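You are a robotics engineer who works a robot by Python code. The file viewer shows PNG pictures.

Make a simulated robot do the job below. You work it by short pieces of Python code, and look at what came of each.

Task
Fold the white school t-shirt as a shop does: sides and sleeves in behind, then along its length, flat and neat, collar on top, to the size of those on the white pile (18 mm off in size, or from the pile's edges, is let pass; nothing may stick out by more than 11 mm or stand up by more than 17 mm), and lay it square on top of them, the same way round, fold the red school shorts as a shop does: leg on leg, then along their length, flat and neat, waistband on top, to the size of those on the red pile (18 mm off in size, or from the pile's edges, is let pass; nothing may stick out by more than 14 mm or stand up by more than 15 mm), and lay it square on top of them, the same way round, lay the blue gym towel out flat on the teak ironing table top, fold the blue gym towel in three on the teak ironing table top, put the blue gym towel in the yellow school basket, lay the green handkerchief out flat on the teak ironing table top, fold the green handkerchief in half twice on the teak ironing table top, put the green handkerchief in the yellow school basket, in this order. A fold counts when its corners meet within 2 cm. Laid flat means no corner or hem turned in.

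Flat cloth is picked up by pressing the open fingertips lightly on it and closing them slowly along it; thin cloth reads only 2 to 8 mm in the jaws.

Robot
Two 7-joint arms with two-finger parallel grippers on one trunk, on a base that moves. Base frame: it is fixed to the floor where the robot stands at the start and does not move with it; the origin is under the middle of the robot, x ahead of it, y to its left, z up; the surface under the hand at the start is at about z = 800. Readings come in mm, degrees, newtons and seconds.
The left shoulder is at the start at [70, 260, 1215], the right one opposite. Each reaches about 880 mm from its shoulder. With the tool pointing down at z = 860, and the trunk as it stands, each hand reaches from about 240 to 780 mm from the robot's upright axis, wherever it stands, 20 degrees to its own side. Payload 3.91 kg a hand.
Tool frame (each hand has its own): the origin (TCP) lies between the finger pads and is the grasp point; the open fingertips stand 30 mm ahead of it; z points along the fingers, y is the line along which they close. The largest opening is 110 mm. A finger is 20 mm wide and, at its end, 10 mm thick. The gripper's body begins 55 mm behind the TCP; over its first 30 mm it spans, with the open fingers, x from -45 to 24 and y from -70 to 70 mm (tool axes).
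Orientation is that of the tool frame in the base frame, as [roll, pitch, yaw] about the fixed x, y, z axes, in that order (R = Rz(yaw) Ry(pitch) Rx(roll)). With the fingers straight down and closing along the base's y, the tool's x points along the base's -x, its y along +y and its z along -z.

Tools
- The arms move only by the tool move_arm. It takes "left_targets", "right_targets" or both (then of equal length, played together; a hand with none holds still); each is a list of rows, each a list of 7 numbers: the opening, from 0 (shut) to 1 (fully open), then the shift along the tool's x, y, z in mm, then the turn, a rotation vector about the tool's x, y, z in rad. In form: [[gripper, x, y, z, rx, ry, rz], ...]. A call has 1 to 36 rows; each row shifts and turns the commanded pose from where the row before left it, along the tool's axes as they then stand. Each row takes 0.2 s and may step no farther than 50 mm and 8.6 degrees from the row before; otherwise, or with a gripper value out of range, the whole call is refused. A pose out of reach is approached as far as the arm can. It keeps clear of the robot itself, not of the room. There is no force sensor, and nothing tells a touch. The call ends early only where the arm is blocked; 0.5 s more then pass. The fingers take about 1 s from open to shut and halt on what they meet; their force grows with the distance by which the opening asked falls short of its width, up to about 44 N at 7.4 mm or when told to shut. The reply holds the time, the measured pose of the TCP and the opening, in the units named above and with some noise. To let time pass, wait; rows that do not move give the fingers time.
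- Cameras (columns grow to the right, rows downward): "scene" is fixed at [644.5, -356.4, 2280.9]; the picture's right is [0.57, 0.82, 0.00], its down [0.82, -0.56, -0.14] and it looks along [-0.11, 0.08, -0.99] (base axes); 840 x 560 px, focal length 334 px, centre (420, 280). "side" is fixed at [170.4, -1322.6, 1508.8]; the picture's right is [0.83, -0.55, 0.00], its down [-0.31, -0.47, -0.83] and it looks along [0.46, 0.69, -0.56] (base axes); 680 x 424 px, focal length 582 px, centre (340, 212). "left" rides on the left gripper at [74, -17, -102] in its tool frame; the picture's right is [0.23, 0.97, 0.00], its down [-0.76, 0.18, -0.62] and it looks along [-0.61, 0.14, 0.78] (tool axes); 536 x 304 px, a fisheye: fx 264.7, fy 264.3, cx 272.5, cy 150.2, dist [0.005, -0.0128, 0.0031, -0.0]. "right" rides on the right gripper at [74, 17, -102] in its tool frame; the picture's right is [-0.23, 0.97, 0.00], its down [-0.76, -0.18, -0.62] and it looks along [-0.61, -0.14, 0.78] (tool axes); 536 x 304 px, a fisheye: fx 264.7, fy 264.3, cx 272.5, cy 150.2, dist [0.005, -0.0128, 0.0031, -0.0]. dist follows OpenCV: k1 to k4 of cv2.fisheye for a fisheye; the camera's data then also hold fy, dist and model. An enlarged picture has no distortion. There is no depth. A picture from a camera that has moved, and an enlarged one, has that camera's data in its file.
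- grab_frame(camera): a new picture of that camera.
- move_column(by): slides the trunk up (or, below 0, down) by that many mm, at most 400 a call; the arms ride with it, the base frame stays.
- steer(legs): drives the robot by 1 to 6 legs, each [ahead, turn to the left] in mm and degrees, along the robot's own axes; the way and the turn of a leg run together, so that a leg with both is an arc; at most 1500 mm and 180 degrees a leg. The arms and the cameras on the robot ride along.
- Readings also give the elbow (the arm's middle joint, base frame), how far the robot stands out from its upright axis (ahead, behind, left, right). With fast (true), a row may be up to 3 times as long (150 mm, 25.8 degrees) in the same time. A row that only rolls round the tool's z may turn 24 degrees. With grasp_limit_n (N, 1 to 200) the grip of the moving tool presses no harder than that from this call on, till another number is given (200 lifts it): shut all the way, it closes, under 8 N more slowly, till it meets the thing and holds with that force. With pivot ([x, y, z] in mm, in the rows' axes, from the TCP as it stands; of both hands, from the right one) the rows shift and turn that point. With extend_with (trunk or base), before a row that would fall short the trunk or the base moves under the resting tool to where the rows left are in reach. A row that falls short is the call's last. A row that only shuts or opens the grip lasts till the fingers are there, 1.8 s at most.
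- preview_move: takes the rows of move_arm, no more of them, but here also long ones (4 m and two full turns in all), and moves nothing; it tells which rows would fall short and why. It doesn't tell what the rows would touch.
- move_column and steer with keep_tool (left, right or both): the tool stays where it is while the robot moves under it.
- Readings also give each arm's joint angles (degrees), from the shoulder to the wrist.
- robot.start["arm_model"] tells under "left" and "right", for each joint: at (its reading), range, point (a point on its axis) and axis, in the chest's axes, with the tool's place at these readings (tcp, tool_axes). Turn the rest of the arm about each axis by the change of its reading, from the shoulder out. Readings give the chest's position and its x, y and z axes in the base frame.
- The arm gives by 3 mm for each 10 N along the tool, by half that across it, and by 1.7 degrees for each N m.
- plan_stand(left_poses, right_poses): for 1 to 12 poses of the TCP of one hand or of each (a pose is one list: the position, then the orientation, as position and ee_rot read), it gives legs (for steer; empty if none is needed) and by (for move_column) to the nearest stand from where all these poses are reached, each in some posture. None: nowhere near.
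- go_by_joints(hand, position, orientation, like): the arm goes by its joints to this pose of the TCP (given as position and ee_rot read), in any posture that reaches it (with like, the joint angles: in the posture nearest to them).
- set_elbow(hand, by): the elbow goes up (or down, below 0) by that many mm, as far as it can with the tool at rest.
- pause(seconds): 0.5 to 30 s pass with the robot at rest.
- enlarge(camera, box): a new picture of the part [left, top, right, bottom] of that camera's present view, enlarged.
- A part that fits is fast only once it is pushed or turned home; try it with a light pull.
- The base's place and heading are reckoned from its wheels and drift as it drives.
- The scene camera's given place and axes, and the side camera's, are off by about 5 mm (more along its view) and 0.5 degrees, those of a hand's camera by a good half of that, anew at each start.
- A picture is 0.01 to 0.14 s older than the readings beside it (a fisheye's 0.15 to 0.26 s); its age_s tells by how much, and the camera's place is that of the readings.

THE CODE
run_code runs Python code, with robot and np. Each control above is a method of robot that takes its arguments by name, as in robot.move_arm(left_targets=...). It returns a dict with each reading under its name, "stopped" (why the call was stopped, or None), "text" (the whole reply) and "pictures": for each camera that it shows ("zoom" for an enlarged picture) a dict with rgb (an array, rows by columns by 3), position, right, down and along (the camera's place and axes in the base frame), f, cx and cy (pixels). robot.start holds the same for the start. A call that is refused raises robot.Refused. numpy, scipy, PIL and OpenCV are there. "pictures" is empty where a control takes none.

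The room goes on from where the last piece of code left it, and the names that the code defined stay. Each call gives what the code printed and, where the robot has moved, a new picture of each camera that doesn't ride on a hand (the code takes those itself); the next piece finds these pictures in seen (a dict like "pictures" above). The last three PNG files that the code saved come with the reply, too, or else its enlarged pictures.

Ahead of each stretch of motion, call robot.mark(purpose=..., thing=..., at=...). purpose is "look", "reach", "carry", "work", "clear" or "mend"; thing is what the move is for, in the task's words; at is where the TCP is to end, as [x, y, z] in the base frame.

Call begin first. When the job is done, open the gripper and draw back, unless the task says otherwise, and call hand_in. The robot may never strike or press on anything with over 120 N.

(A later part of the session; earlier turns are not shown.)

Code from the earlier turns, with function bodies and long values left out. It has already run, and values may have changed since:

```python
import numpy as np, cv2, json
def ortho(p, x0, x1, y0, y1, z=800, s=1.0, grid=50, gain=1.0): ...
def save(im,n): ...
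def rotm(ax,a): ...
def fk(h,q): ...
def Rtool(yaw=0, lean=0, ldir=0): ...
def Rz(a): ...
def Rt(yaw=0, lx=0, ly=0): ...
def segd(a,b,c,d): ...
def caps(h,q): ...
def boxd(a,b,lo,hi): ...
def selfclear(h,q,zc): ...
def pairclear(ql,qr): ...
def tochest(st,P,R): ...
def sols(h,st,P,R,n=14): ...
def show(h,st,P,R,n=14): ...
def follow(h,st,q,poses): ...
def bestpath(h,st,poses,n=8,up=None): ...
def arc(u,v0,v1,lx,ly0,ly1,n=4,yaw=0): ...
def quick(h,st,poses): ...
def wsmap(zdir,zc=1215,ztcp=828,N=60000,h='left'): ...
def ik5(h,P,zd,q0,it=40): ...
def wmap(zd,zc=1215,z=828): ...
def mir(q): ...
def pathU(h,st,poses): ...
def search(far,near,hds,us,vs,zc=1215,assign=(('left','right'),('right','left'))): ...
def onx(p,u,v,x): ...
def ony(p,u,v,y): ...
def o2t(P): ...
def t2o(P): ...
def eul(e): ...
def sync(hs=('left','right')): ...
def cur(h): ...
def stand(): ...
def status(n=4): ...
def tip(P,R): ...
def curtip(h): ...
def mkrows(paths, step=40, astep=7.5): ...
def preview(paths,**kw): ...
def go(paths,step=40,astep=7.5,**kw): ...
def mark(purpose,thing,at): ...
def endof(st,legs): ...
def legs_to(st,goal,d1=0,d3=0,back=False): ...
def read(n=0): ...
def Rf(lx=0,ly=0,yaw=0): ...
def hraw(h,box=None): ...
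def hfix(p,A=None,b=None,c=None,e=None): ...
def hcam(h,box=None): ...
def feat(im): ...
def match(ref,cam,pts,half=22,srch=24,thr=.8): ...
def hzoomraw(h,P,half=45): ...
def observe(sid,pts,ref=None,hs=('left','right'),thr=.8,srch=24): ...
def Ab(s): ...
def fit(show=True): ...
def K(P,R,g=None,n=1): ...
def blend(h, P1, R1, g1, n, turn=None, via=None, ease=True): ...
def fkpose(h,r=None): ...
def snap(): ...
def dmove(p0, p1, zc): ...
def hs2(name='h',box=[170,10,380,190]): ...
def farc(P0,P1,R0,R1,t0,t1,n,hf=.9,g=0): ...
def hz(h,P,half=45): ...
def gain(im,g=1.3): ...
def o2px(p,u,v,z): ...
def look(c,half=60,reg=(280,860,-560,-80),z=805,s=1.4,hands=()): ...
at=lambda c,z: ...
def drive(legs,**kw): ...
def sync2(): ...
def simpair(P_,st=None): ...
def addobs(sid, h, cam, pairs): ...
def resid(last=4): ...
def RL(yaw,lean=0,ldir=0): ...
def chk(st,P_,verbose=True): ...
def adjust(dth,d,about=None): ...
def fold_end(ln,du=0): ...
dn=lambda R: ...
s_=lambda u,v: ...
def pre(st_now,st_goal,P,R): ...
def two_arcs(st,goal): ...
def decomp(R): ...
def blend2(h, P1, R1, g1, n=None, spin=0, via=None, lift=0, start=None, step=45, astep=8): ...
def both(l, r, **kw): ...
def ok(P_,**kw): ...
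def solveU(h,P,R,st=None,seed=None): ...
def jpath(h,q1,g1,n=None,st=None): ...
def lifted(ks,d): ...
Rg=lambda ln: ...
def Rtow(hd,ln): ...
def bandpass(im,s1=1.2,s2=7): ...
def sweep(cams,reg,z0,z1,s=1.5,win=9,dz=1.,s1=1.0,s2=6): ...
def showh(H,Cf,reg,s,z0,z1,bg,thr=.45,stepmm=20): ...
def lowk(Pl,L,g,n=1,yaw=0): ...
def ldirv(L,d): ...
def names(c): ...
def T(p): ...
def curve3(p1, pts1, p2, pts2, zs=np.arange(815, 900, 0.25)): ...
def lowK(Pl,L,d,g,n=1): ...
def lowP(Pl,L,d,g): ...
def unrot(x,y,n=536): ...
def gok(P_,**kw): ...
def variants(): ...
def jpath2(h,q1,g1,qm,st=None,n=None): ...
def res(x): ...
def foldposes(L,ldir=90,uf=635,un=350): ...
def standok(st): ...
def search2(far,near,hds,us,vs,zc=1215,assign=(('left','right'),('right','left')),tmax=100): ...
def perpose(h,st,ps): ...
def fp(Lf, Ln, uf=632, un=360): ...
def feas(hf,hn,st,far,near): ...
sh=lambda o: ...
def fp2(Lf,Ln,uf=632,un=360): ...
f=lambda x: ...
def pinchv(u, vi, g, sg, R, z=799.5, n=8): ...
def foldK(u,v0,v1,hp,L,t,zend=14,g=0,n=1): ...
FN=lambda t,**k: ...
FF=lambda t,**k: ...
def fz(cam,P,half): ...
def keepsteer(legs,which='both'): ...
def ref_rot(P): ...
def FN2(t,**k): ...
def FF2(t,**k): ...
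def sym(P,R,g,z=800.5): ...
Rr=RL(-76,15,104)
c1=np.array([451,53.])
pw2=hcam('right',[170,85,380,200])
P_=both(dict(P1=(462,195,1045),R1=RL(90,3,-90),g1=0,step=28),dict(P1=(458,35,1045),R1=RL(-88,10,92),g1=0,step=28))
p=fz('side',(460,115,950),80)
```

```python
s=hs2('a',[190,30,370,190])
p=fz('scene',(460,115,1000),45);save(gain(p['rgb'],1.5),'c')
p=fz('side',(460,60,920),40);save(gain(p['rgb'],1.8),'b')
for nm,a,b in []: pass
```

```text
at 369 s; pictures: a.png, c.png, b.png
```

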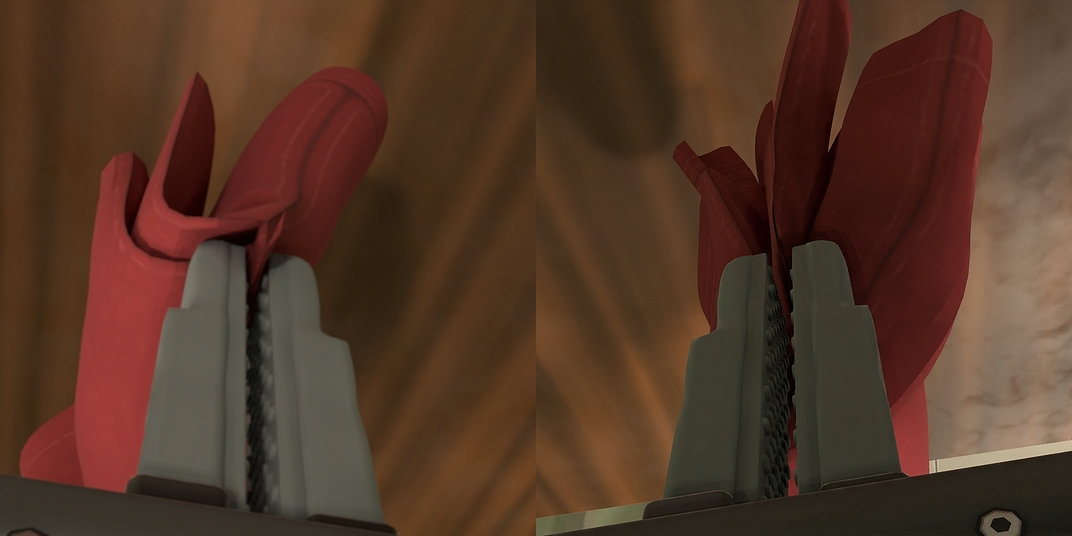

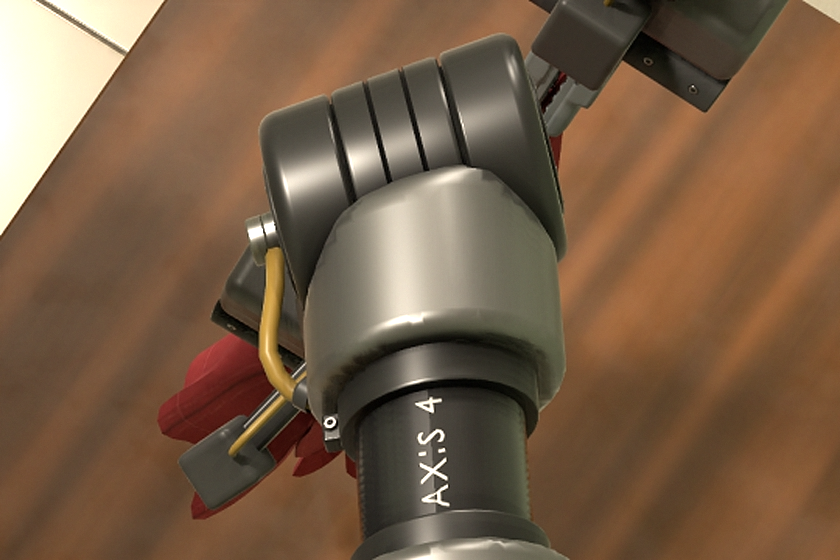

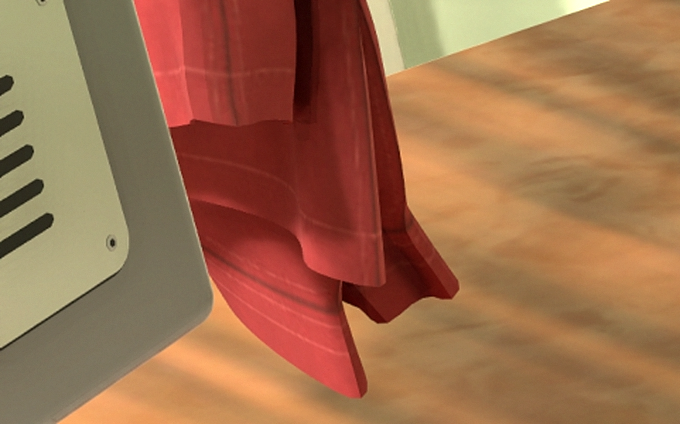

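```python
def leanR(R,L,d):
    a=np.radians(d);return rotm([np.sin(a),-np.cos(a),0],np.radians(L))@R
def lowK2(Pl,R,g,n=1):
    y=R[:,1]*np.sign(R[2,1]);return K(np.array(Pl,float)+y*g/2,R,g,n)
R0={'left':RL(90,3,-90),'right':RL(-90,10,90)};V={'left':195,'right':35}
pts=[(440,1040,0),(412,1028,0),(392,1010,0),(390,990,2),(408,975,6),(440,962,11),(472,944,17),(502,920,23),(528,892,29),(549,863,35),(564,837,40),(573,820,44),(578,812,45)]
P_={h:[K((u,V[h],z),leanR(R0[h],L,180),0) for u,z,L in pts] for h in R0}
print(ok(P_)[1][:300]);A=chk(stand(),P_)
```

```text
left hand would fall short: row 11, 12, 13, 14, 15 (row 11: joint 3, 5 at its end (1 is at the shoulder); short by 8.0 mm and 1.0 degrees; no clear posture reaches the last pose from here; it does with the base 200.0 mm ahead and 0.0 to the left; with extend_with the robot looks for a place from whi
[75.0, -112.0, 25.0, 1214.0] None {'left': (0, None), 'right': (3, [[125, 8, -108, 125, -53, 14, 144], [85, 5, -131, 50, -48, 66, 87]])}
at 369 s; pictures: scene, side
```

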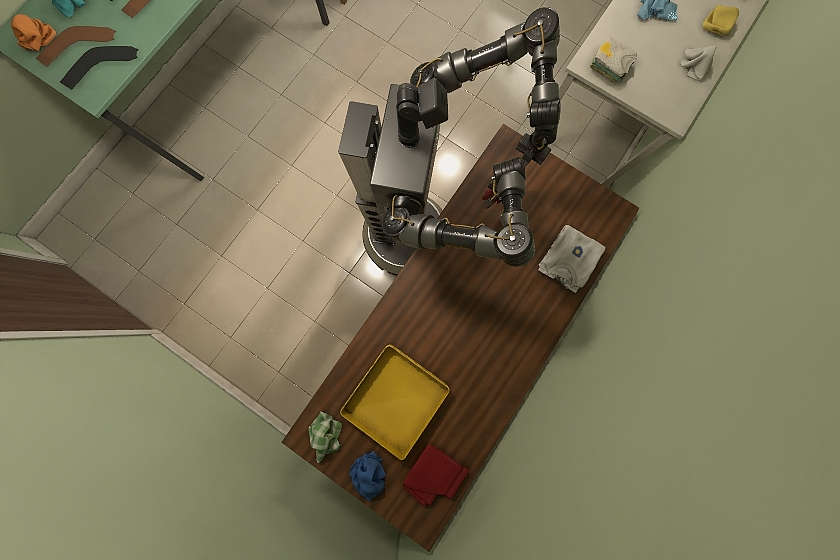

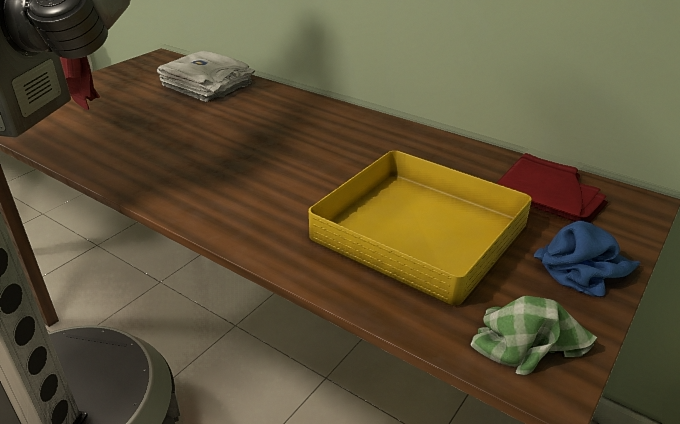

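```python
def laypath(cu,cv,hd,Lm,lead=True):
    # the fold ends at (cu,cv), travelling along heading hd
    M=Rz(hd);out={}
    for h,s_ in(('left',80),('right',-80)):
        ks=[]
        for u,z,L in pts[2:]:
            P=np.array([cu,cv,0.])+M@np.array([u-578,s_,z]);ks.append(K(P,M@leanR(R0[h],L*Lm/45,180),0))
        if lead:
            P1=ks[0][0]+ks[0][1][:,2]*30
            ks=blend2(h,P1+[0,0,8],ks[0][1],0,n=NL)+ks[1:]
        out[h]=ks
    return out
NL=6
for cu,cv,hd,Lm in [(560,0,0,45),(560,0,0,35),(540,-40,0,40),(540,-100,0,45),(540,-100,0,35),(530,30,15,40),(530,60,20,40),(520,-100,-10,40),(530,-160,0,45),(530,115,0,30)]:
    o,t=ok(laypath(cu,cv,hd,Lm));print(cu,cv,hd,Lm,o,t[:130])
```

```text
560 0 0 45 False left hand would fall short: row 15, 16, 17, 18 (row 15: joint 2, 3 at its end (1 is at the shoulder); short by 34.0 mm and 5.0 deg
560 0 0 35 False left hand would fall short: row 15, 16, 17, 18 (row 15: joint 2 at its end (1 is at the shoulder); short by 7.0 mm and 1.0 degrees
540 -40 0 40 False left hand would fall short: row 15, 16, 17, 18 (row 15: joint 2 at its end (1 is at the shoulder); short by 20.0 mm and 3.0 degree
540 -100 0 45 False left hand would fall short: row 18, 19, 20, 21, 22 (row 18: joint 2, 5 at its end (1 is at the shoulder); short by 20.0 mm and 3.0
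540 -100 0 35 False left hand would fall short: row 19, 20, 21, 22 (row 19: joint 2, 5 at its end (1 is at the shoulder); short by 36.0 mm and 4.0 deg
530 30 15 40 False left hand would fall short: row 17, 18 (row 17: joint 3 at its end (1 is at the shoulder); short by 16.0 mm and 3.0 degrees; the l
530 60 20 40 False left hand would fall short: row 17, 18 (row 17: joint 3 at its end (1 is at the shoulder); short by 8.0 mm and 1.0 degrees; the la
520 -100 -10 40 False left hand would fall short: row 17, 18, 19, 20, 21, 22 (row 17: the arm would meet the other arm; short by 12.0 mm and 2.0 degrees
530 -160 0 45 False left hand would fall short: row 10, 11, 16, 17, 18, 19, 20, 21, 22 (row 10: the arm would meet the other arm; short by 24.0 mm and
530 115 0 30 False left hand would fall short: row 17, 18 (row 17: joint 3 at its end (1 is at the shoulder); short by 14.0 mm and 2.0 degrees; the l
at 369 s; pictures: scene, side
```

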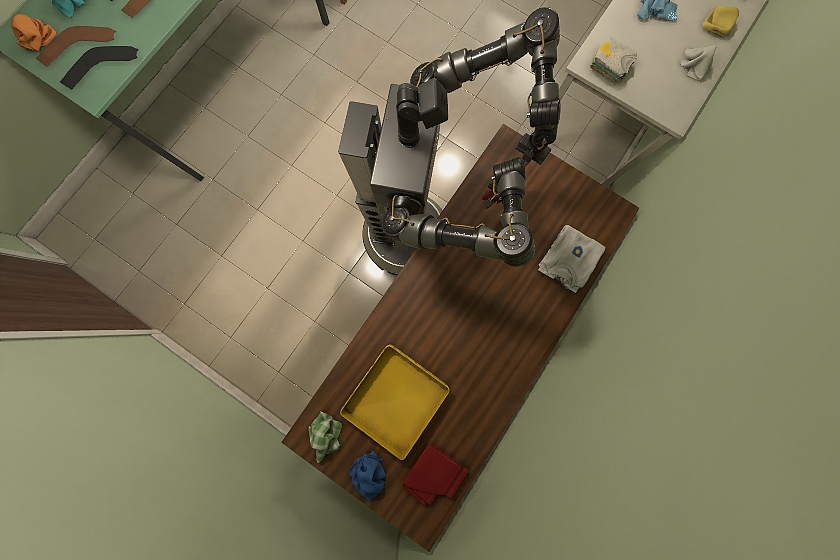

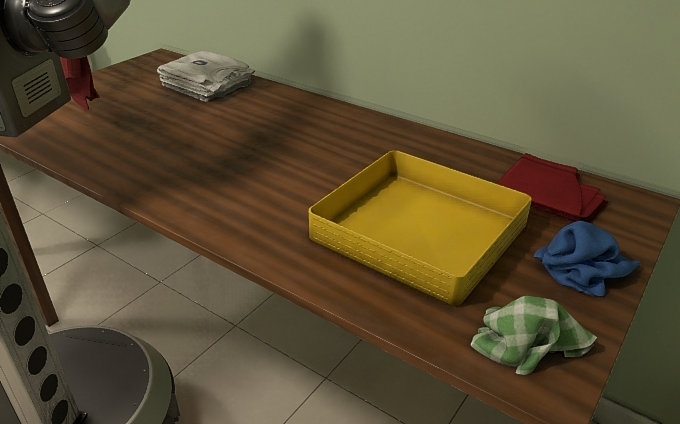

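```python
st=stand()
for dz in (0,-60,-120):
  for fw in (0,80):
    s_=(st[0]+fw*np.cos(np.radians(24.5)),st[1]+fw*np.sin(np.radians(24.5)),24.5,st[3]+dz)
    for cu,cv,hd,Lm in [(530,115,0,35),(530,70,20,40),(540,90,24,45)]:
        print(dz,fw,cu,cv,hd,Lm,end=' ');chk(s_,laypath(cu,cv,hd,Lm,False))
```

```text
0 0 530 115 0 35 [75.0, -112.0, 24.0, 1214.0] None {'left': (0, None), 'right': (3, [[125, -4, -103, 134, -52, 5, 164], [88, 13, -122, 78, -44, 39, 100]])}
0 0 530 70 20 40 [75.0, -112.0, 24.0, 1214.0] None {'left': (0, None), 'right': (0, None)}
0 0 540 90 24 45 [75.0, -112.0, 24.0, 1214.0] None {'left': (0, None), 'right': (0, None)}
0 80 530 115 0 35 [148.0, -78.0, 24.0, 1214.0] None {'left': (0, None), 'right': (3, [[152, -19, -113, 143, -19, -2, 179], [100, 9, -147, 100, -9, 29, 121]])}
0 80 530 70 20 40 [148.0, -78.0, 24.0, 1214.0] None {'left': (0, None), 'right': (0, None)}
0 80 540 90 24 45 [148.0, -78.0, 24.0, 1214.0] None {'left': (0, None), 'right': (0, None)}
-60 0 530 115 0 35 [75.0, -112.0, 24.0, 1154.0] None {'left': (0, None), 'right': (3, [[132, 0, -98, 133, -51, 16, 164], [94, 15, -120, 84, -46, 40, 104]])}
-60 0 530 70 20 40 [75.0, -112.0, 24.0, 1154.0] None {'left': (0, None), 'right': (0, None)}
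-60 0 540 90 24 45 [75.0, -112.0, 24.0, 1154.0] None {'left': (0, None), 'right': (0, None)}
-60 80 530 115 0 35 [148.0, -78.0, 24.0, 1154.0] None {'left': (0, None), 'right': (3, [[153, -8, -104, 142, -26, 12, 179], [105, 14, -139, 105, -18, 31, 122]])}
-60 80 530 70 20 40 [148.0, -78.0, 24.0, 1154.0] None {'left': (0, None), 'right': (0, None)}
-60 80 540 90 24 45 [148.0, -78.0, 24.0, 1154.0] None {'left': (0, None), 'right': (0, None)}
-120 0 530 115 0 35 [75.0, -112.0, 24.0, 1094.0] None {'left': (0, None), 'right': (3, [[139, 4, -94, 129, -51, 27, 161], [101, 17, -118, 88, -48, 44, 108]])}
-120 0 530 70 20 40 [75.0, -112.0, 24.0, 1094.0] None {'left': (0, None), 'right': (3, [[151, 20, -113, 142, -35, 29, 134], [106, 6, -140, 76, -40, 67, 86]])}
-120 0 540 90 24 45 [75.0, -112.0, 24.0, 1094.0] None {'left': (0, None), 'right': (0, None)}
-120 80 530 115 0 35 [148.0, -78.0, 24.0, 1094.0] None {'left': (0, None), 'right': (3, [[156, 0, -98, 138, -29, 25, 178], [110, 17, -132, 109, -24, 34, 124]])}
-120 80 530 70 20 40 [148.0, -78.0, 24.0, 1094.0] None {'left': (0, None), 'right': (0, None)}
-120 80 540 90 24 45 [148.0, -78.0, 24.0, 1094.0] None {'left': (0, None), 'right': (0, None)}
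at 369 s; pictures: none, as the robot has not moved
```

```python
for cu,cv,hd,Lm in [(560,115,0,20),(540,115,0,22),(540,60,0,22),(540,60,0,26),(530,30,0,25),(520,80,0,25),(520,80,0,30),(530,30,10,30)]:
    o,t=ok(laypath(cu,cv,hd,Lm));print(cu,cv,hd,Lm,o,t[:130])
print([ (j['range']) for j in robot.start['arm_model']['left']['joints']] if 'joints' in robot.start['arm_model']['left'] else robot.start['arm_model']['left'].keys())
```

```text
560 115 0 20 True every row is in reach
540 115 0 22 True every row is in reach
540 60 0 22 True every row is in reach
540 60 0 26 False left hand would fall short: row 17 (row 17: joint 2, 3 at its end (1 is at the shoulder); short by 11.0 mm and 1.0 degrees; the la
530 30 0 25 False right hand would fall short: row 5, 6 (row 5: joint 4 at its end (1 is at the shoulder); short by 21.0 mm and 0.0 degrees; another
520 80 0 25 True every row is in reach
520 80 0 30 False left hand would fall short: row 17, 18 (row 17: joint 3 at its end (1 is at the shoulder); short by 3.0 mm and 0.0 degrees; the la
530 30 10 30 False right hand would fall short: row 4, 5, 6 (row 4: joint 4 at its end (1 is at the shoulder); short by 8.0 mm and 0.0 degrees; anoth
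dict_keys(['at', 'range', 'point', 'axis', 'slides', 'tcp', 'tool_axes'])
at 369 s; pictures: scene, side
```

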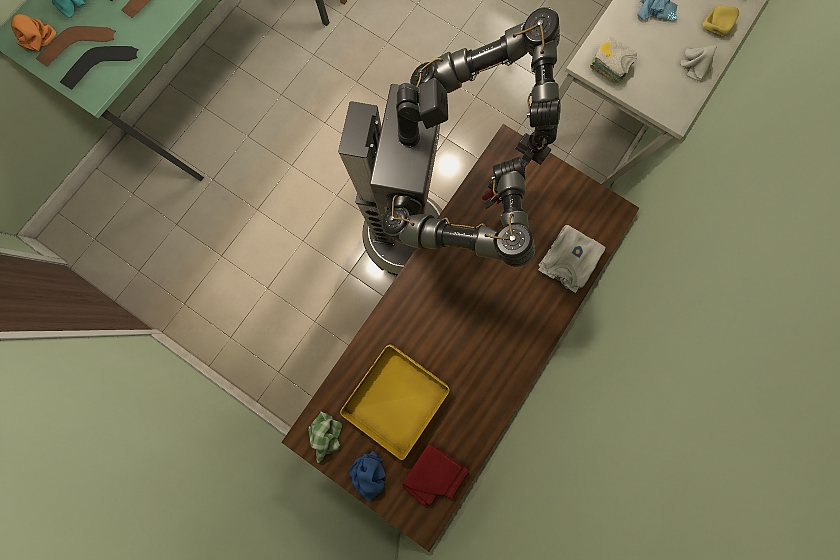

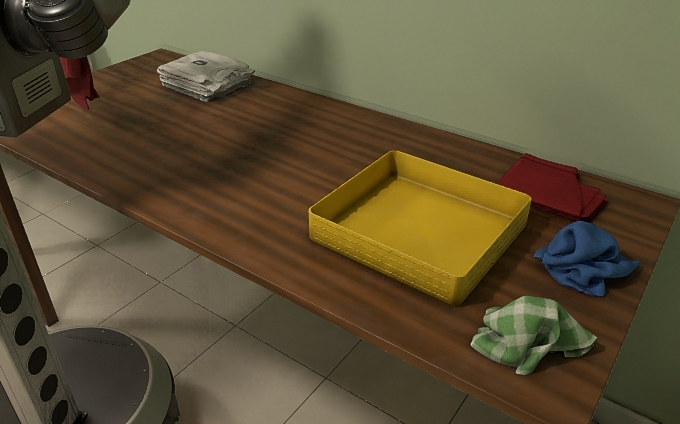

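```python
NL=4
LP=laypath(552,112,0,22)
mark('mend','red school shorts',(560,112,840))
k=NL+4
gok({h:v[:k] for h,v in LP.items()})
status()
p=fz('side',(430,100,860),60);save(gain(p['rgb'],1.5),'b')
s=hs2('a',[110,0,430,260])
```

```text
left tcp [450.4 192.8 972.2] err [ 0.1 -0.8 -1.4] rerr 0.2 gap 3.2 q [ 107   16 -112  105  -70   20   64] elb [ 330.  370. 1314.]
right tcp [450.7  26.4 972.6] err [ 0.4 -0.3 -0.6] rerr 0.3 gap 4.2 q [ 101   13 -101  120  -64    4  133] elb [ 607. -219. 1282.]
t 371.1 stand [  76.5 -111.4   24.5 1217. ]
at 372 s; pictures: scene, side, b.png, a.png
```

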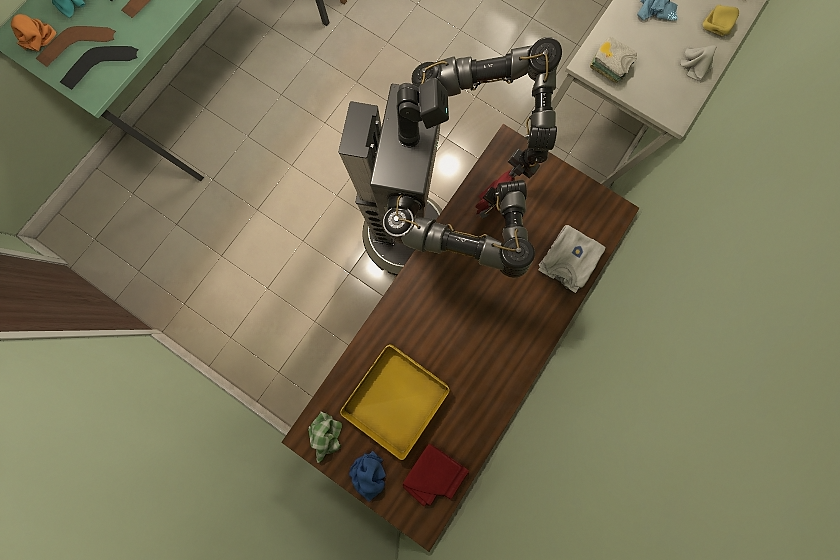

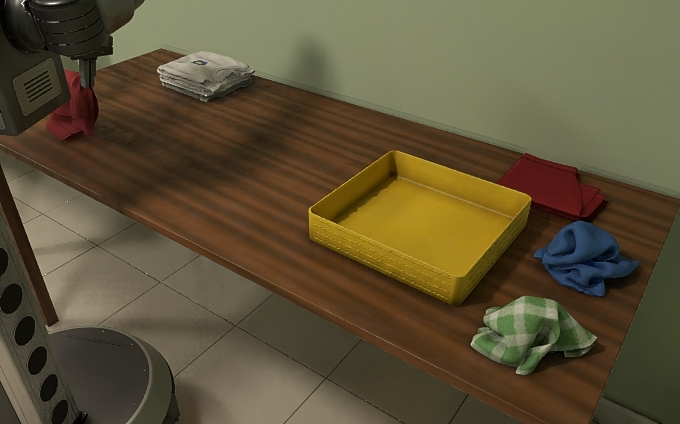

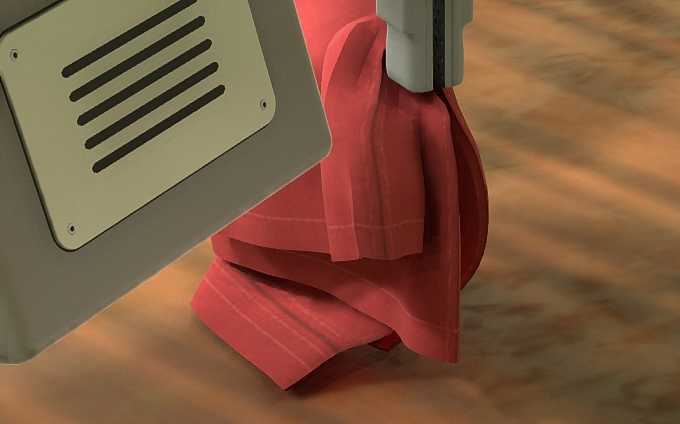

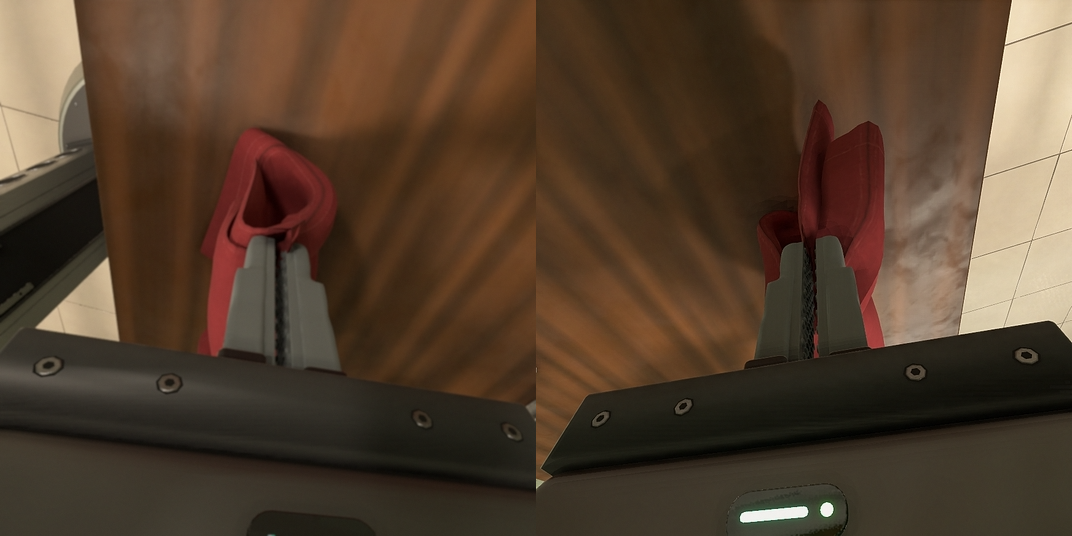

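```python
pts2=[(478,938,10),(508,922,12),(536,897,14),(559,868,16),(576,840,18),(587,821,19),(593,812,20)]
V={'left':192,'right':32}
P_={h:[K((u,V[h],z),leanR(R0[h],L*(1 if h=='left' else 1.5),180),0) for u,z,L in pts2] for h in R0}
o,t=ok(P_);print(o,t[:200])
if not o:
    P_={h:[K((u,V[h],z),leanR(R0[h],L*(.8 if h=='left' else 1.2),180),0) for u,z,L in pts2] for h in R0}
gok(P_)
status()
look((500,110,805),45,(330,680,-40,280),805,2.4)
s=hs2('a',[110,30,430,230])
```

```text
False left hand would fall short: row 5, 6, 7 (row 5: joint 3 at its end (1 is at the shoulder); short by 5.0 mm and 0.0 degrees; another posture of the arm reaches the last pose; with extend_with the robot
Traceback (most recent call last):
  File "code195", line 7, in <module>
    gok(P_)
    ~~~^^^^
  File "code119", line 3, in gok
    if not o: raise RuntimeError('preview: '+t[:400])
              ^^^^^^^^^^^^^^^^^^^^^^^^^^^^^^^^^^^^^^^
RuntimeError: preview: left hand would fall short: row 6, 7 (row 6: joint 3 at its end (1 is at the shoulder); short by 4.0 mm and 0.0 degrees; another posture of the arm reaches the last pose; with extend_with the robot looks for a place from which the rows are in reach)
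at 372 s; pictures: scene, side
```

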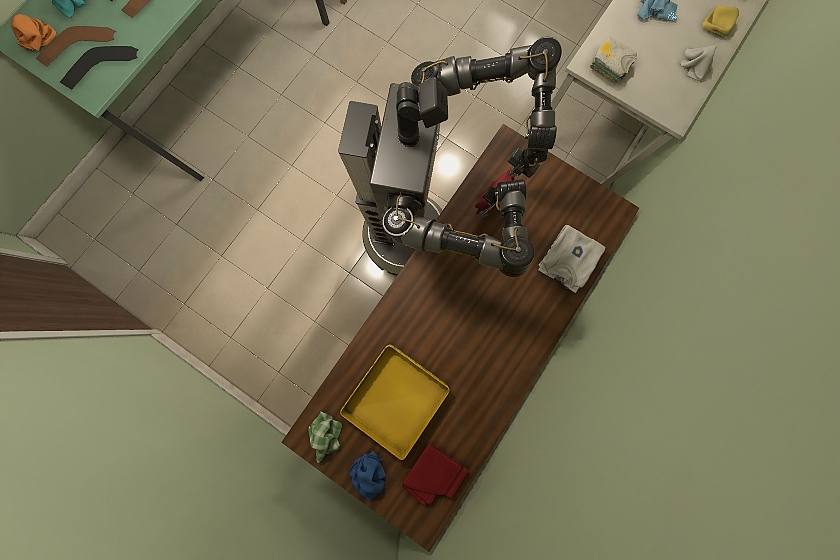

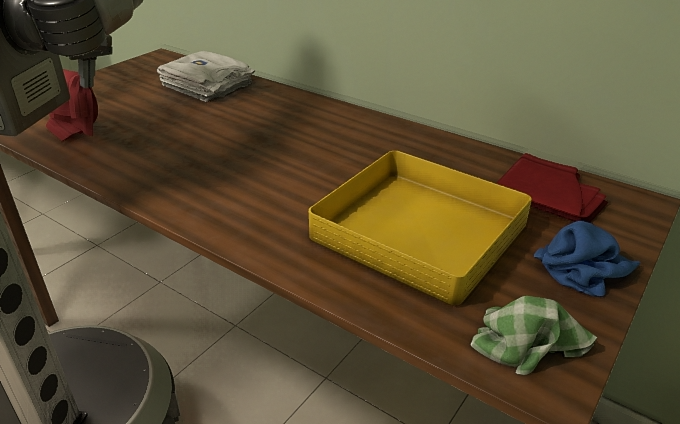

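```python
for fl,fr in [(.6,1.4),(.5,1.2),(.4,1.),(.2,.8)]:
    P_={h:[K((u,V[h],z),leanR(R0[h],(8+(L*fl*20/20-8)*(i+1)/7 if h=='left' else 8+(20*fr-8)*(i+1)/7),180),0) for i,(u,z,L) in enumerate(pts2)] for h in R0}
    o,t=ok(P_);print(fl,fr,o,t[:120])
    if o: break
gok(P_)
status()
look((500,110,805),45,(330,680,-40,280),805,2.4)
s=hs2('a',[110,30,430,230])
```

```text
0.6 1.4 True every row is in reach
left tcp [599.  191.2 842.6] err [-0.3 -2.3  1.3] rerr 0.5 gap 3.2 q [  88  -15 -141   36  -64   46   33] elb [ 411.  195. 1180.]
right tcp [606.1  26.8 839.8] err [-0.8  0.   1.7] rerr 0.3 gap 4.1 q [  85   13 -114   66  -59   34   85] elb [ 610. -214. 1176.]
t 374.2 stand [  75.4 -112.3   24.5 1217.7]
at 374 s; pictures: scene, side, b.png, c.png, a.png
```

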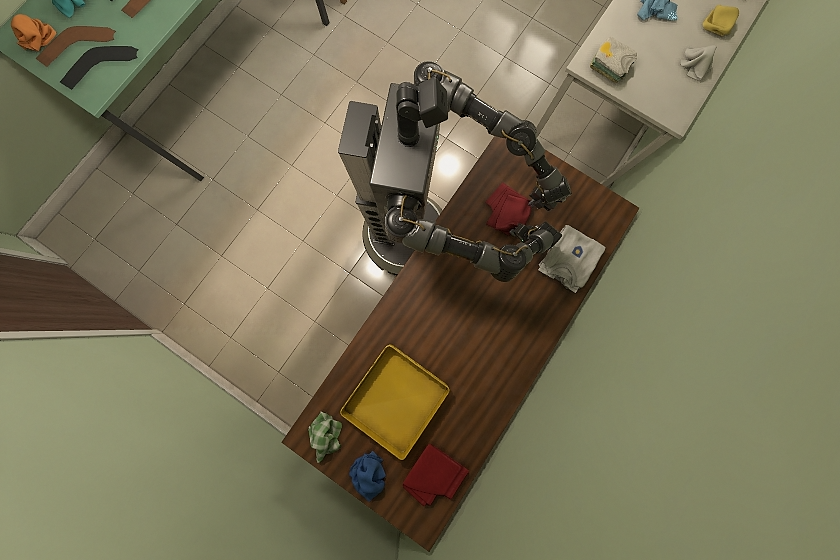

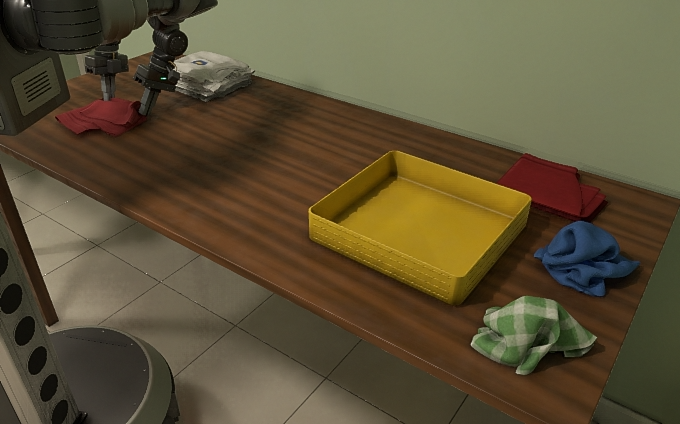

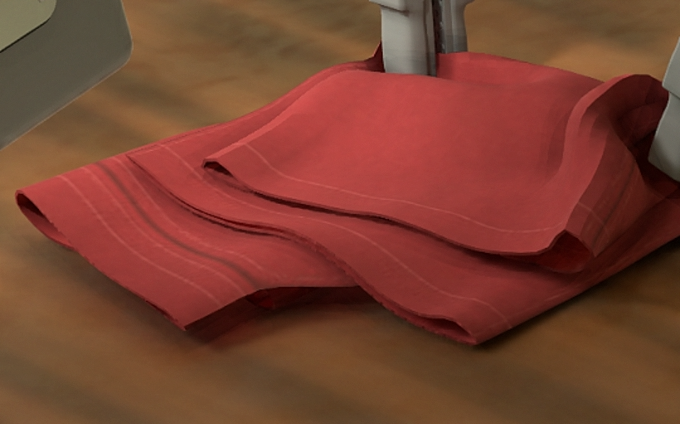

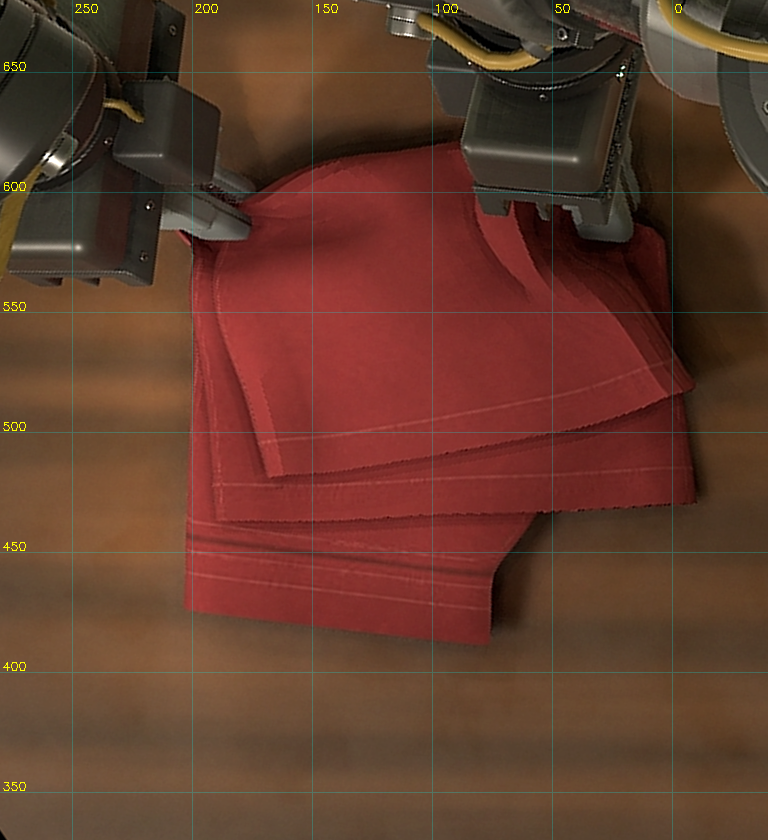

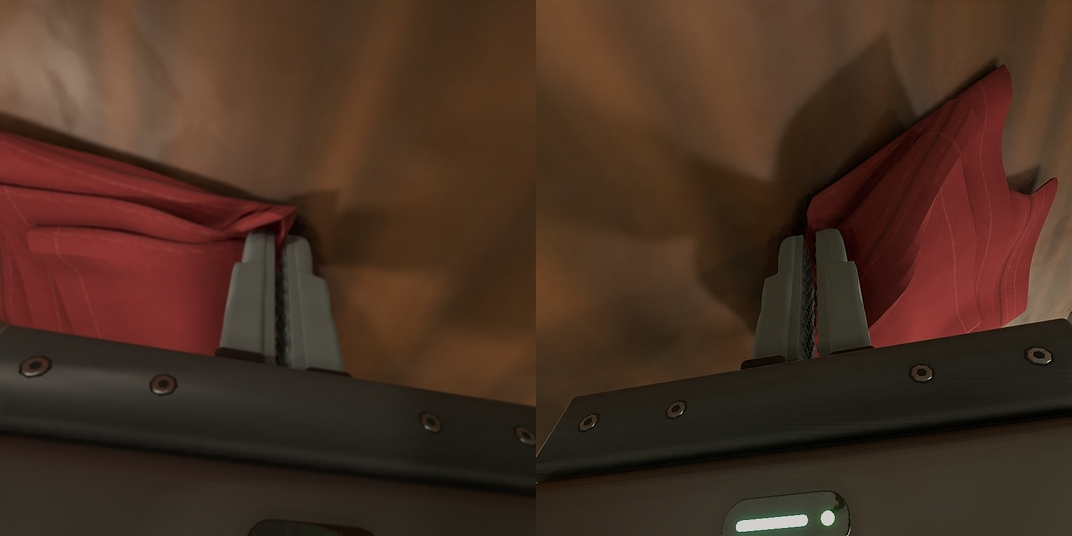

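```python
Rl=cur('left')[1];Rr=cur('right')[1];cl=curtip('left');cr=curtip('right')
mark('clear','red school shorts',(590,112,890))
gok({'left':[K(cl+[1,0,1],Rl,14,2),K(cl+[2,0,3],Rl,26,2),K(cl+[3,0,22],Rl,26),K(cl+[-2,0,45],RL(90,6,180),26)],
     'right':[K(cr+[1,0,2],Rr,14,2),K(cr+[3,0,5],Rr,28,2),K(cr+[12,-10,24],Rr,28),K(cr+[14,-18,48],leanR(R0['right'],22,180),28)]})
status()
look((530,110,805),42,(380,660,-40,240),805,3)
s=hs2('a',[110,30,430,230])
```

```text
left tcp [595.  190.1 887.3] err [ 0.8 -1.9  0.5] rerr 0.1 gap 26.1 q [  96   -6 -125   57  -67   27   40] elb [ 402.  250. 1239.]
right tcp [618.5   8.7 887.4] err [ 0.4 -0.1  0. ] rerr 0.3 gap 28.1 q [  92   18 -114   78  -59   29   90] elb [ 620. -248. 1219.]
t 376.6 stand [  76.8 -111.1   24.5 1215.6]
at 377 s; pictures: scene, side, b.png, c.png, a.png
```

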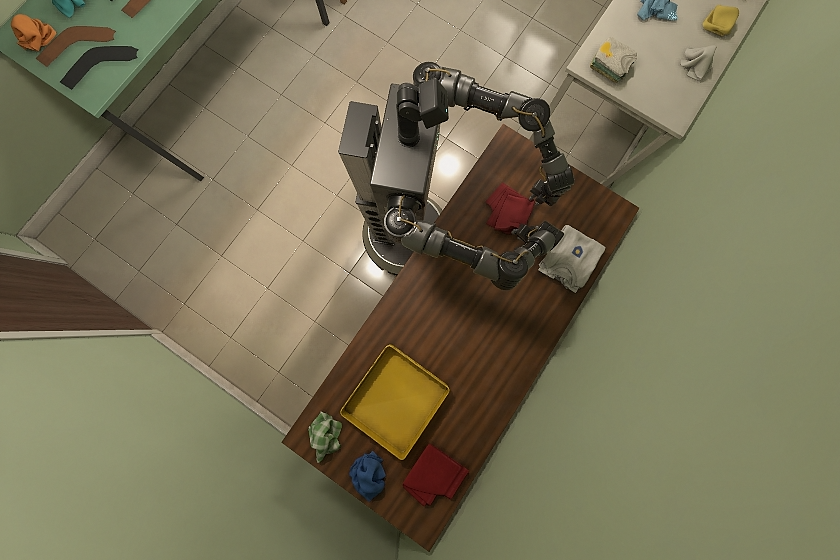

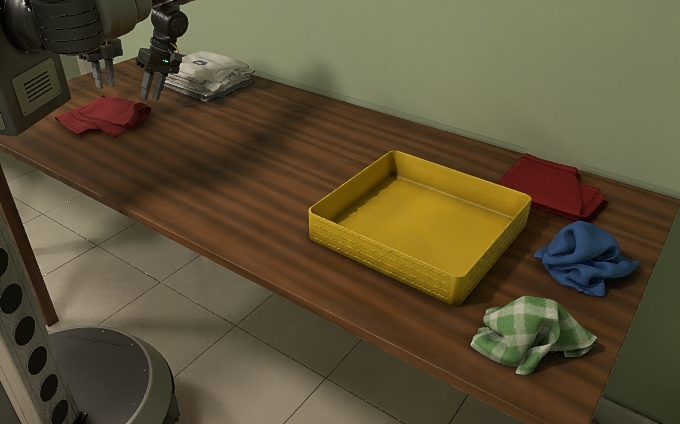

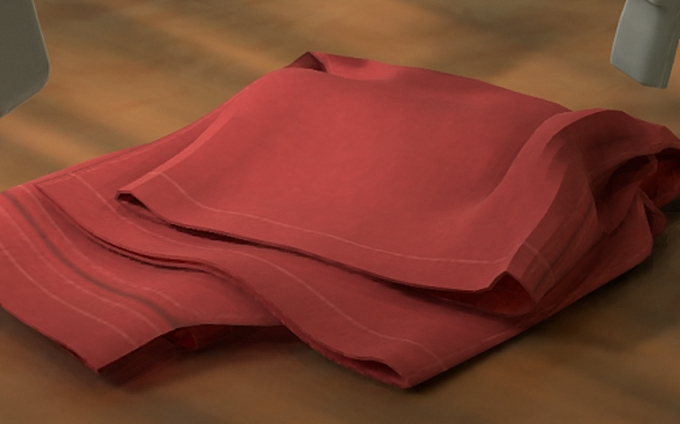

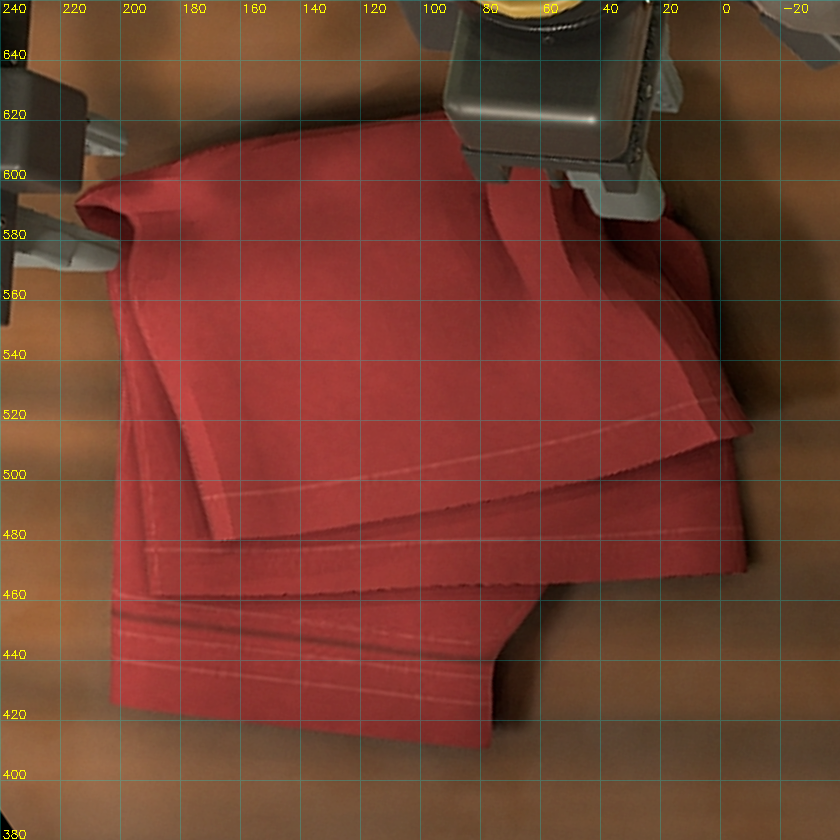

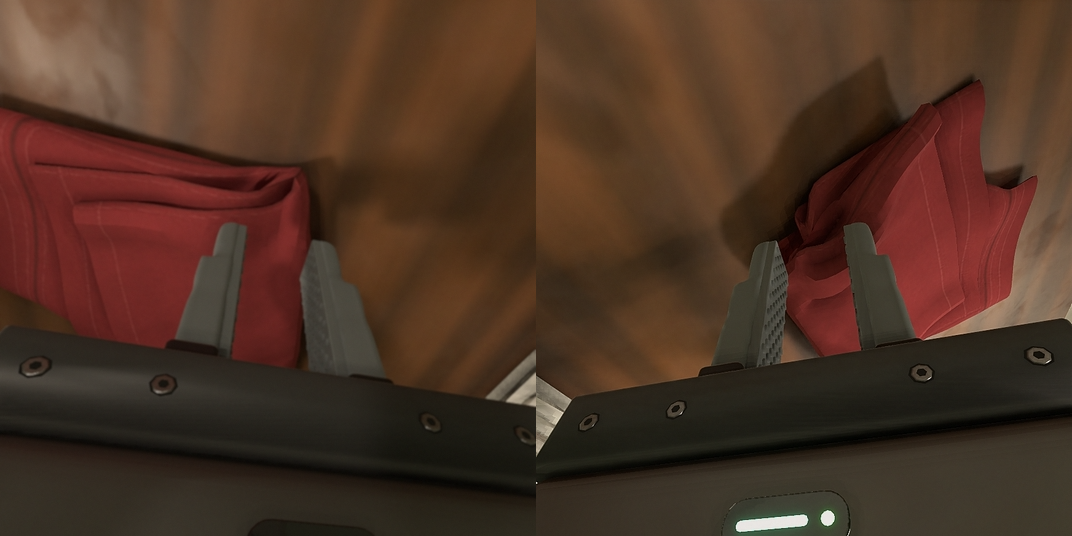

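```python
pr=hcam('right',[200,60,370,190]);pl=hcam('left',[190,60,360,190])
save(np.hstack([gain(pl['rgb'],1.6),gain(pr['rgb'],1.6)]),'a')
p=fz('side',(580,30,810),26);save(gain(p['rgb'],1.6),'b')
p2=fz('side',(450,80,805),26);save(gain(p2['rgb'],1.8),'c')
```

```text
at 377 s; pictures: a.png, b.png, c.png
```

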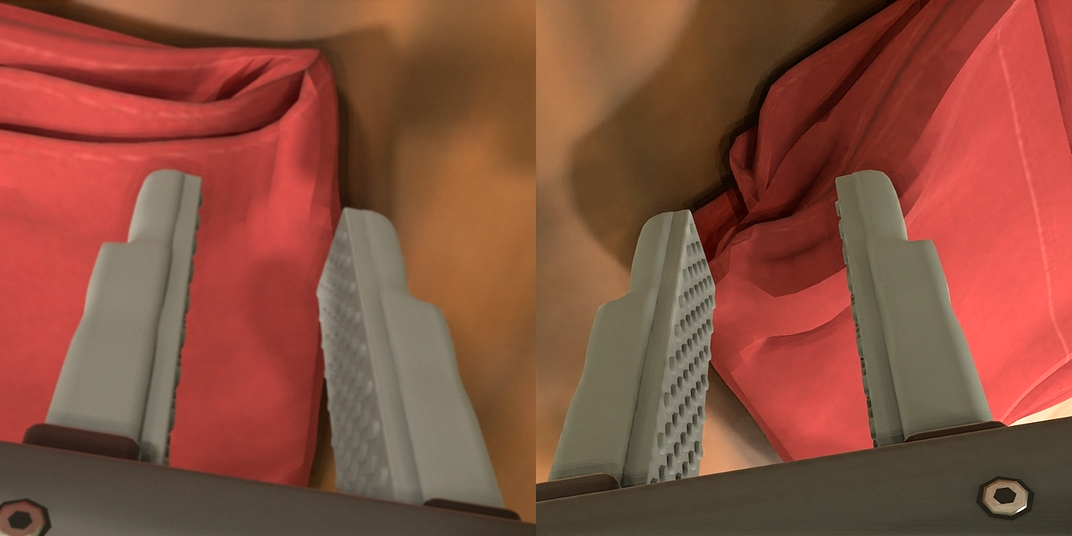

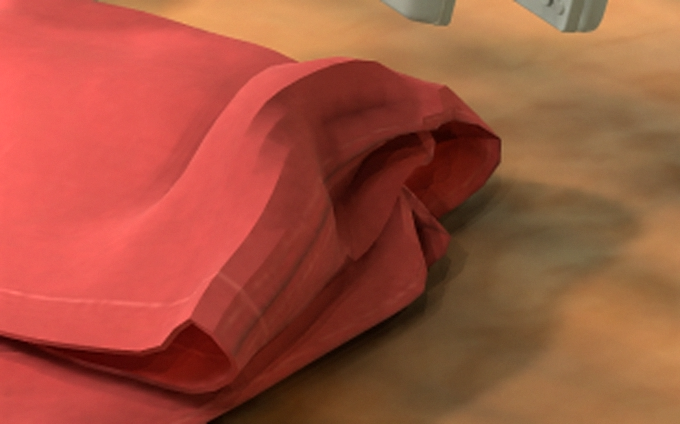

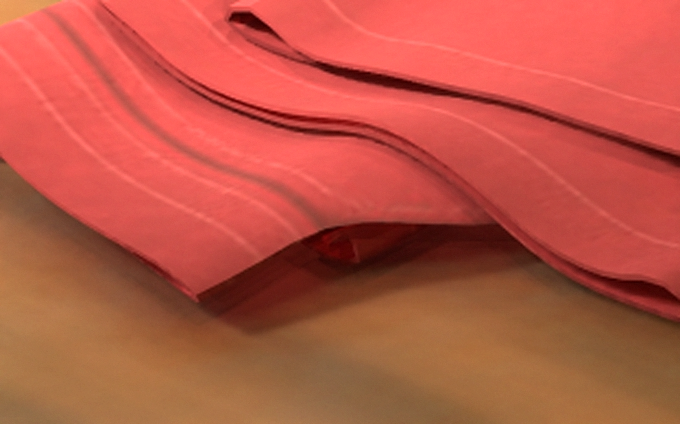

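```python
Rl=RL(90,3,-90);Rr=RL(-90,5,90)
aL=np.array([497,167.]);bL=aL+[-17,19];aR=np.array([531,17.]);bR=aR+[-44,-6]
mark('reach','red school shorts',(*aR,832))
P_=both(dict(P1=(*aL,838),R1=Rl,g1=0,lift=6),dict(P1=(*aR,838),R1=Rr,g1=0,lift=20))
P_['left']+=[K((*aL,820),Rl,0),K((*aL,809),Rl,0),K((*aL,803.5),Rl,0)]
P_['right']+=[K((*aR,820),Rr,0),K((*aR,808),Rr,0),K((*aR,801.3),Rr,0)]
gok(P_);status()
mark('mend','red school shorts',(*bR,832))
gok({'left':[K((*bL,803.5),Rl,0,6)],'right':[K((*bR,801.3),Rr,0,6)]});status()
look((530,110,805),42,(380,660,-40,240),805,3)
s=hs2('a',[110,30,430,230])
```

```text
left tcp [496.  168.3 838.3] err [-1.  -0.2  4.8] rerr 0.3 gap 0.2 q [  91    9 -117   93  -61    1   59] elb [ 362.  341. 1211.]
right tcp [531.6  14.8 834. ] err [0.6 0.4 2.8] rerr 0.2 gap 0.0 q [  90   11 -115  102  -61   -8  114] elb [ 610. -204. 1198.]
t 378.4 stand [  74.1 -111.3   24.5 1215.5]
left tcp [481.9 186.5 835.6] err [ 1.9 -1.1  2.1] rerr 0.5 gap 0.2 q [  91   13 -117   97  -60    0   58] elb [ 349.  365. 1209.]
right tcp [487.8   7.5 834.1] err [ 0.8 -0.9  2.9] rerr 0.3 gap 0.0 q [  88    9 -114  110  -63  -12  122] elb [ 604. -193. 1195.]
t 380.7 stand [  76.  -112.6   24.5 1215.3]
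at 381 s; pictures: scene, side, b.png, c.png, a.png
```

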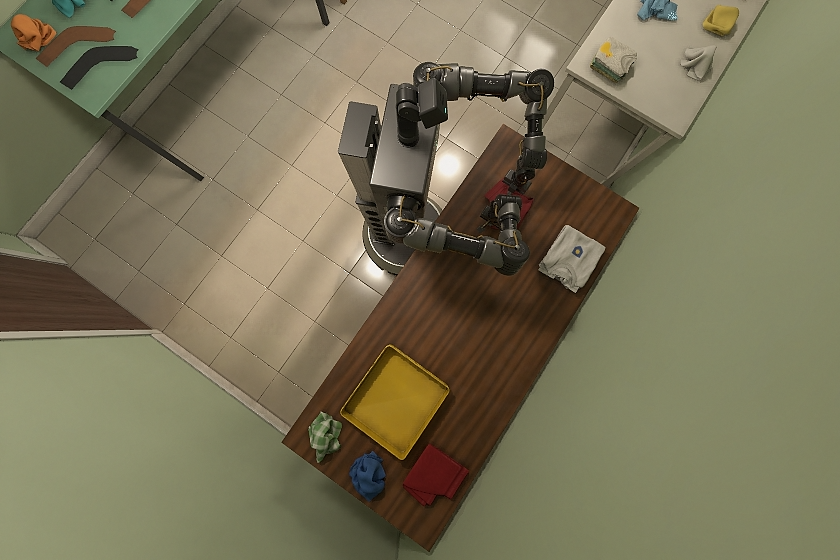

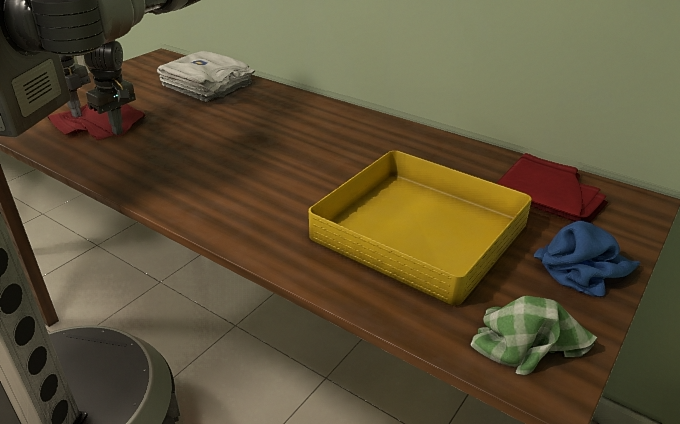

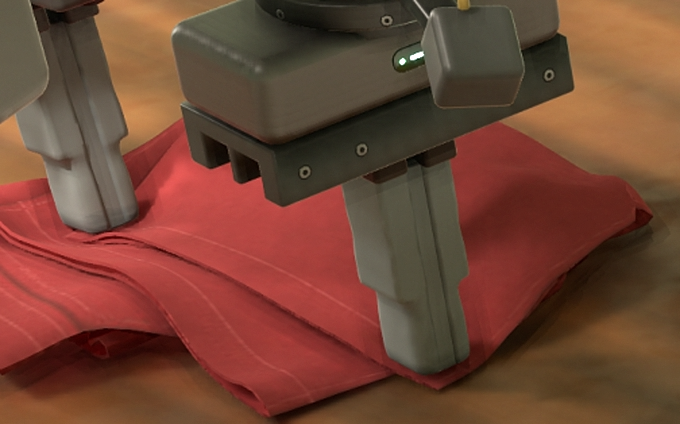

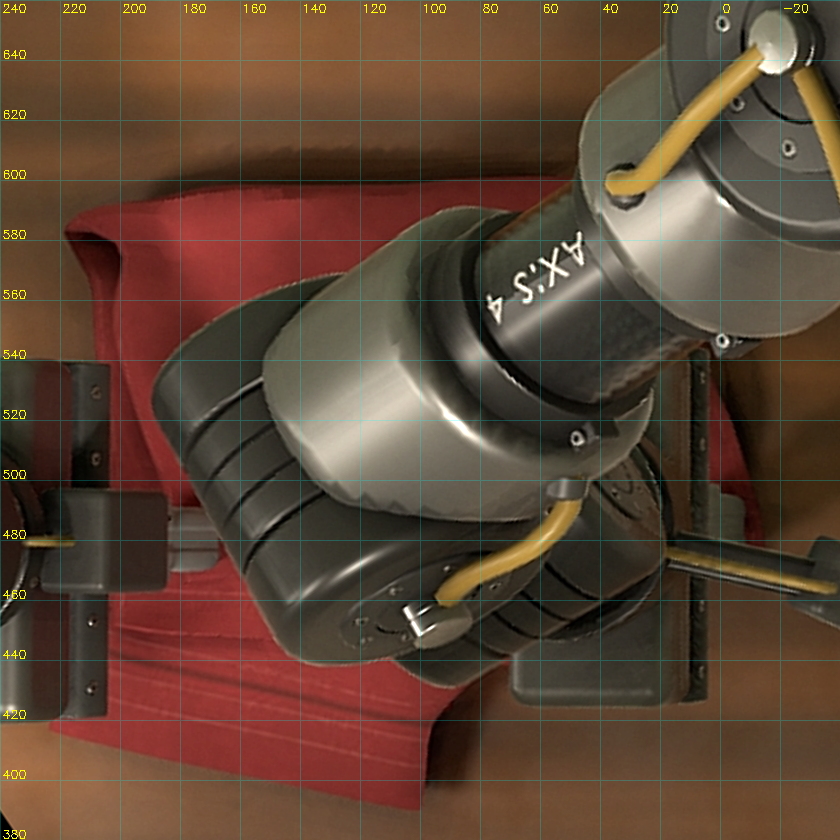

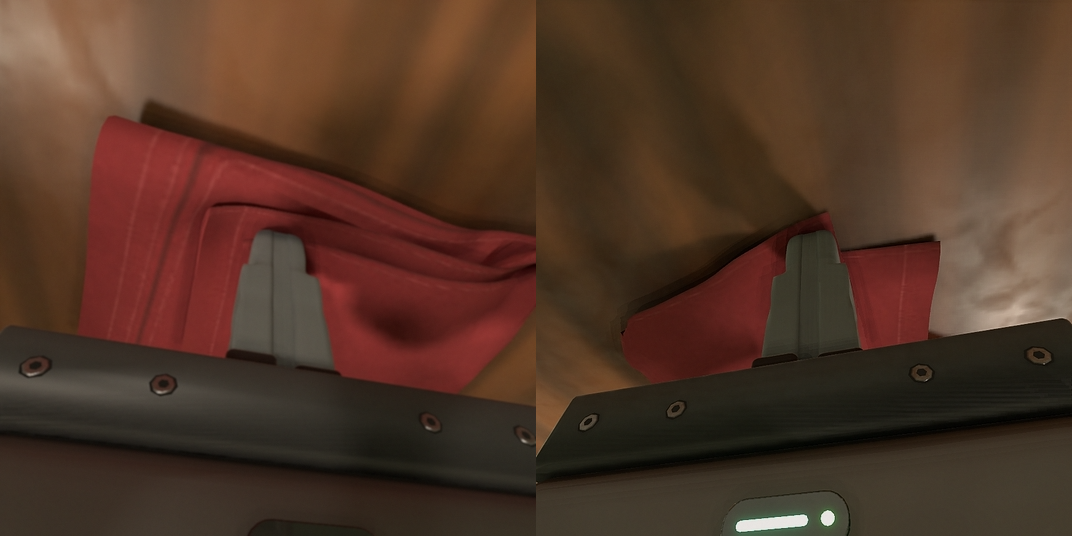

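```python
pr=hcam('right',[130,70,420,220]);pl=hcam('left',[130,70,420,220])
save(np.hstack([ortho(pl,400,620,140,250,806,4,10,1.5),ortho(pr,400,620,-30,80,802,4,10,1.5)]),'a')
p=fz('side',(560,30,805),30);save(gain(p['rgb'],1.7),'b')
```

```text
at 381 s; pictures: a.png, b.png
```

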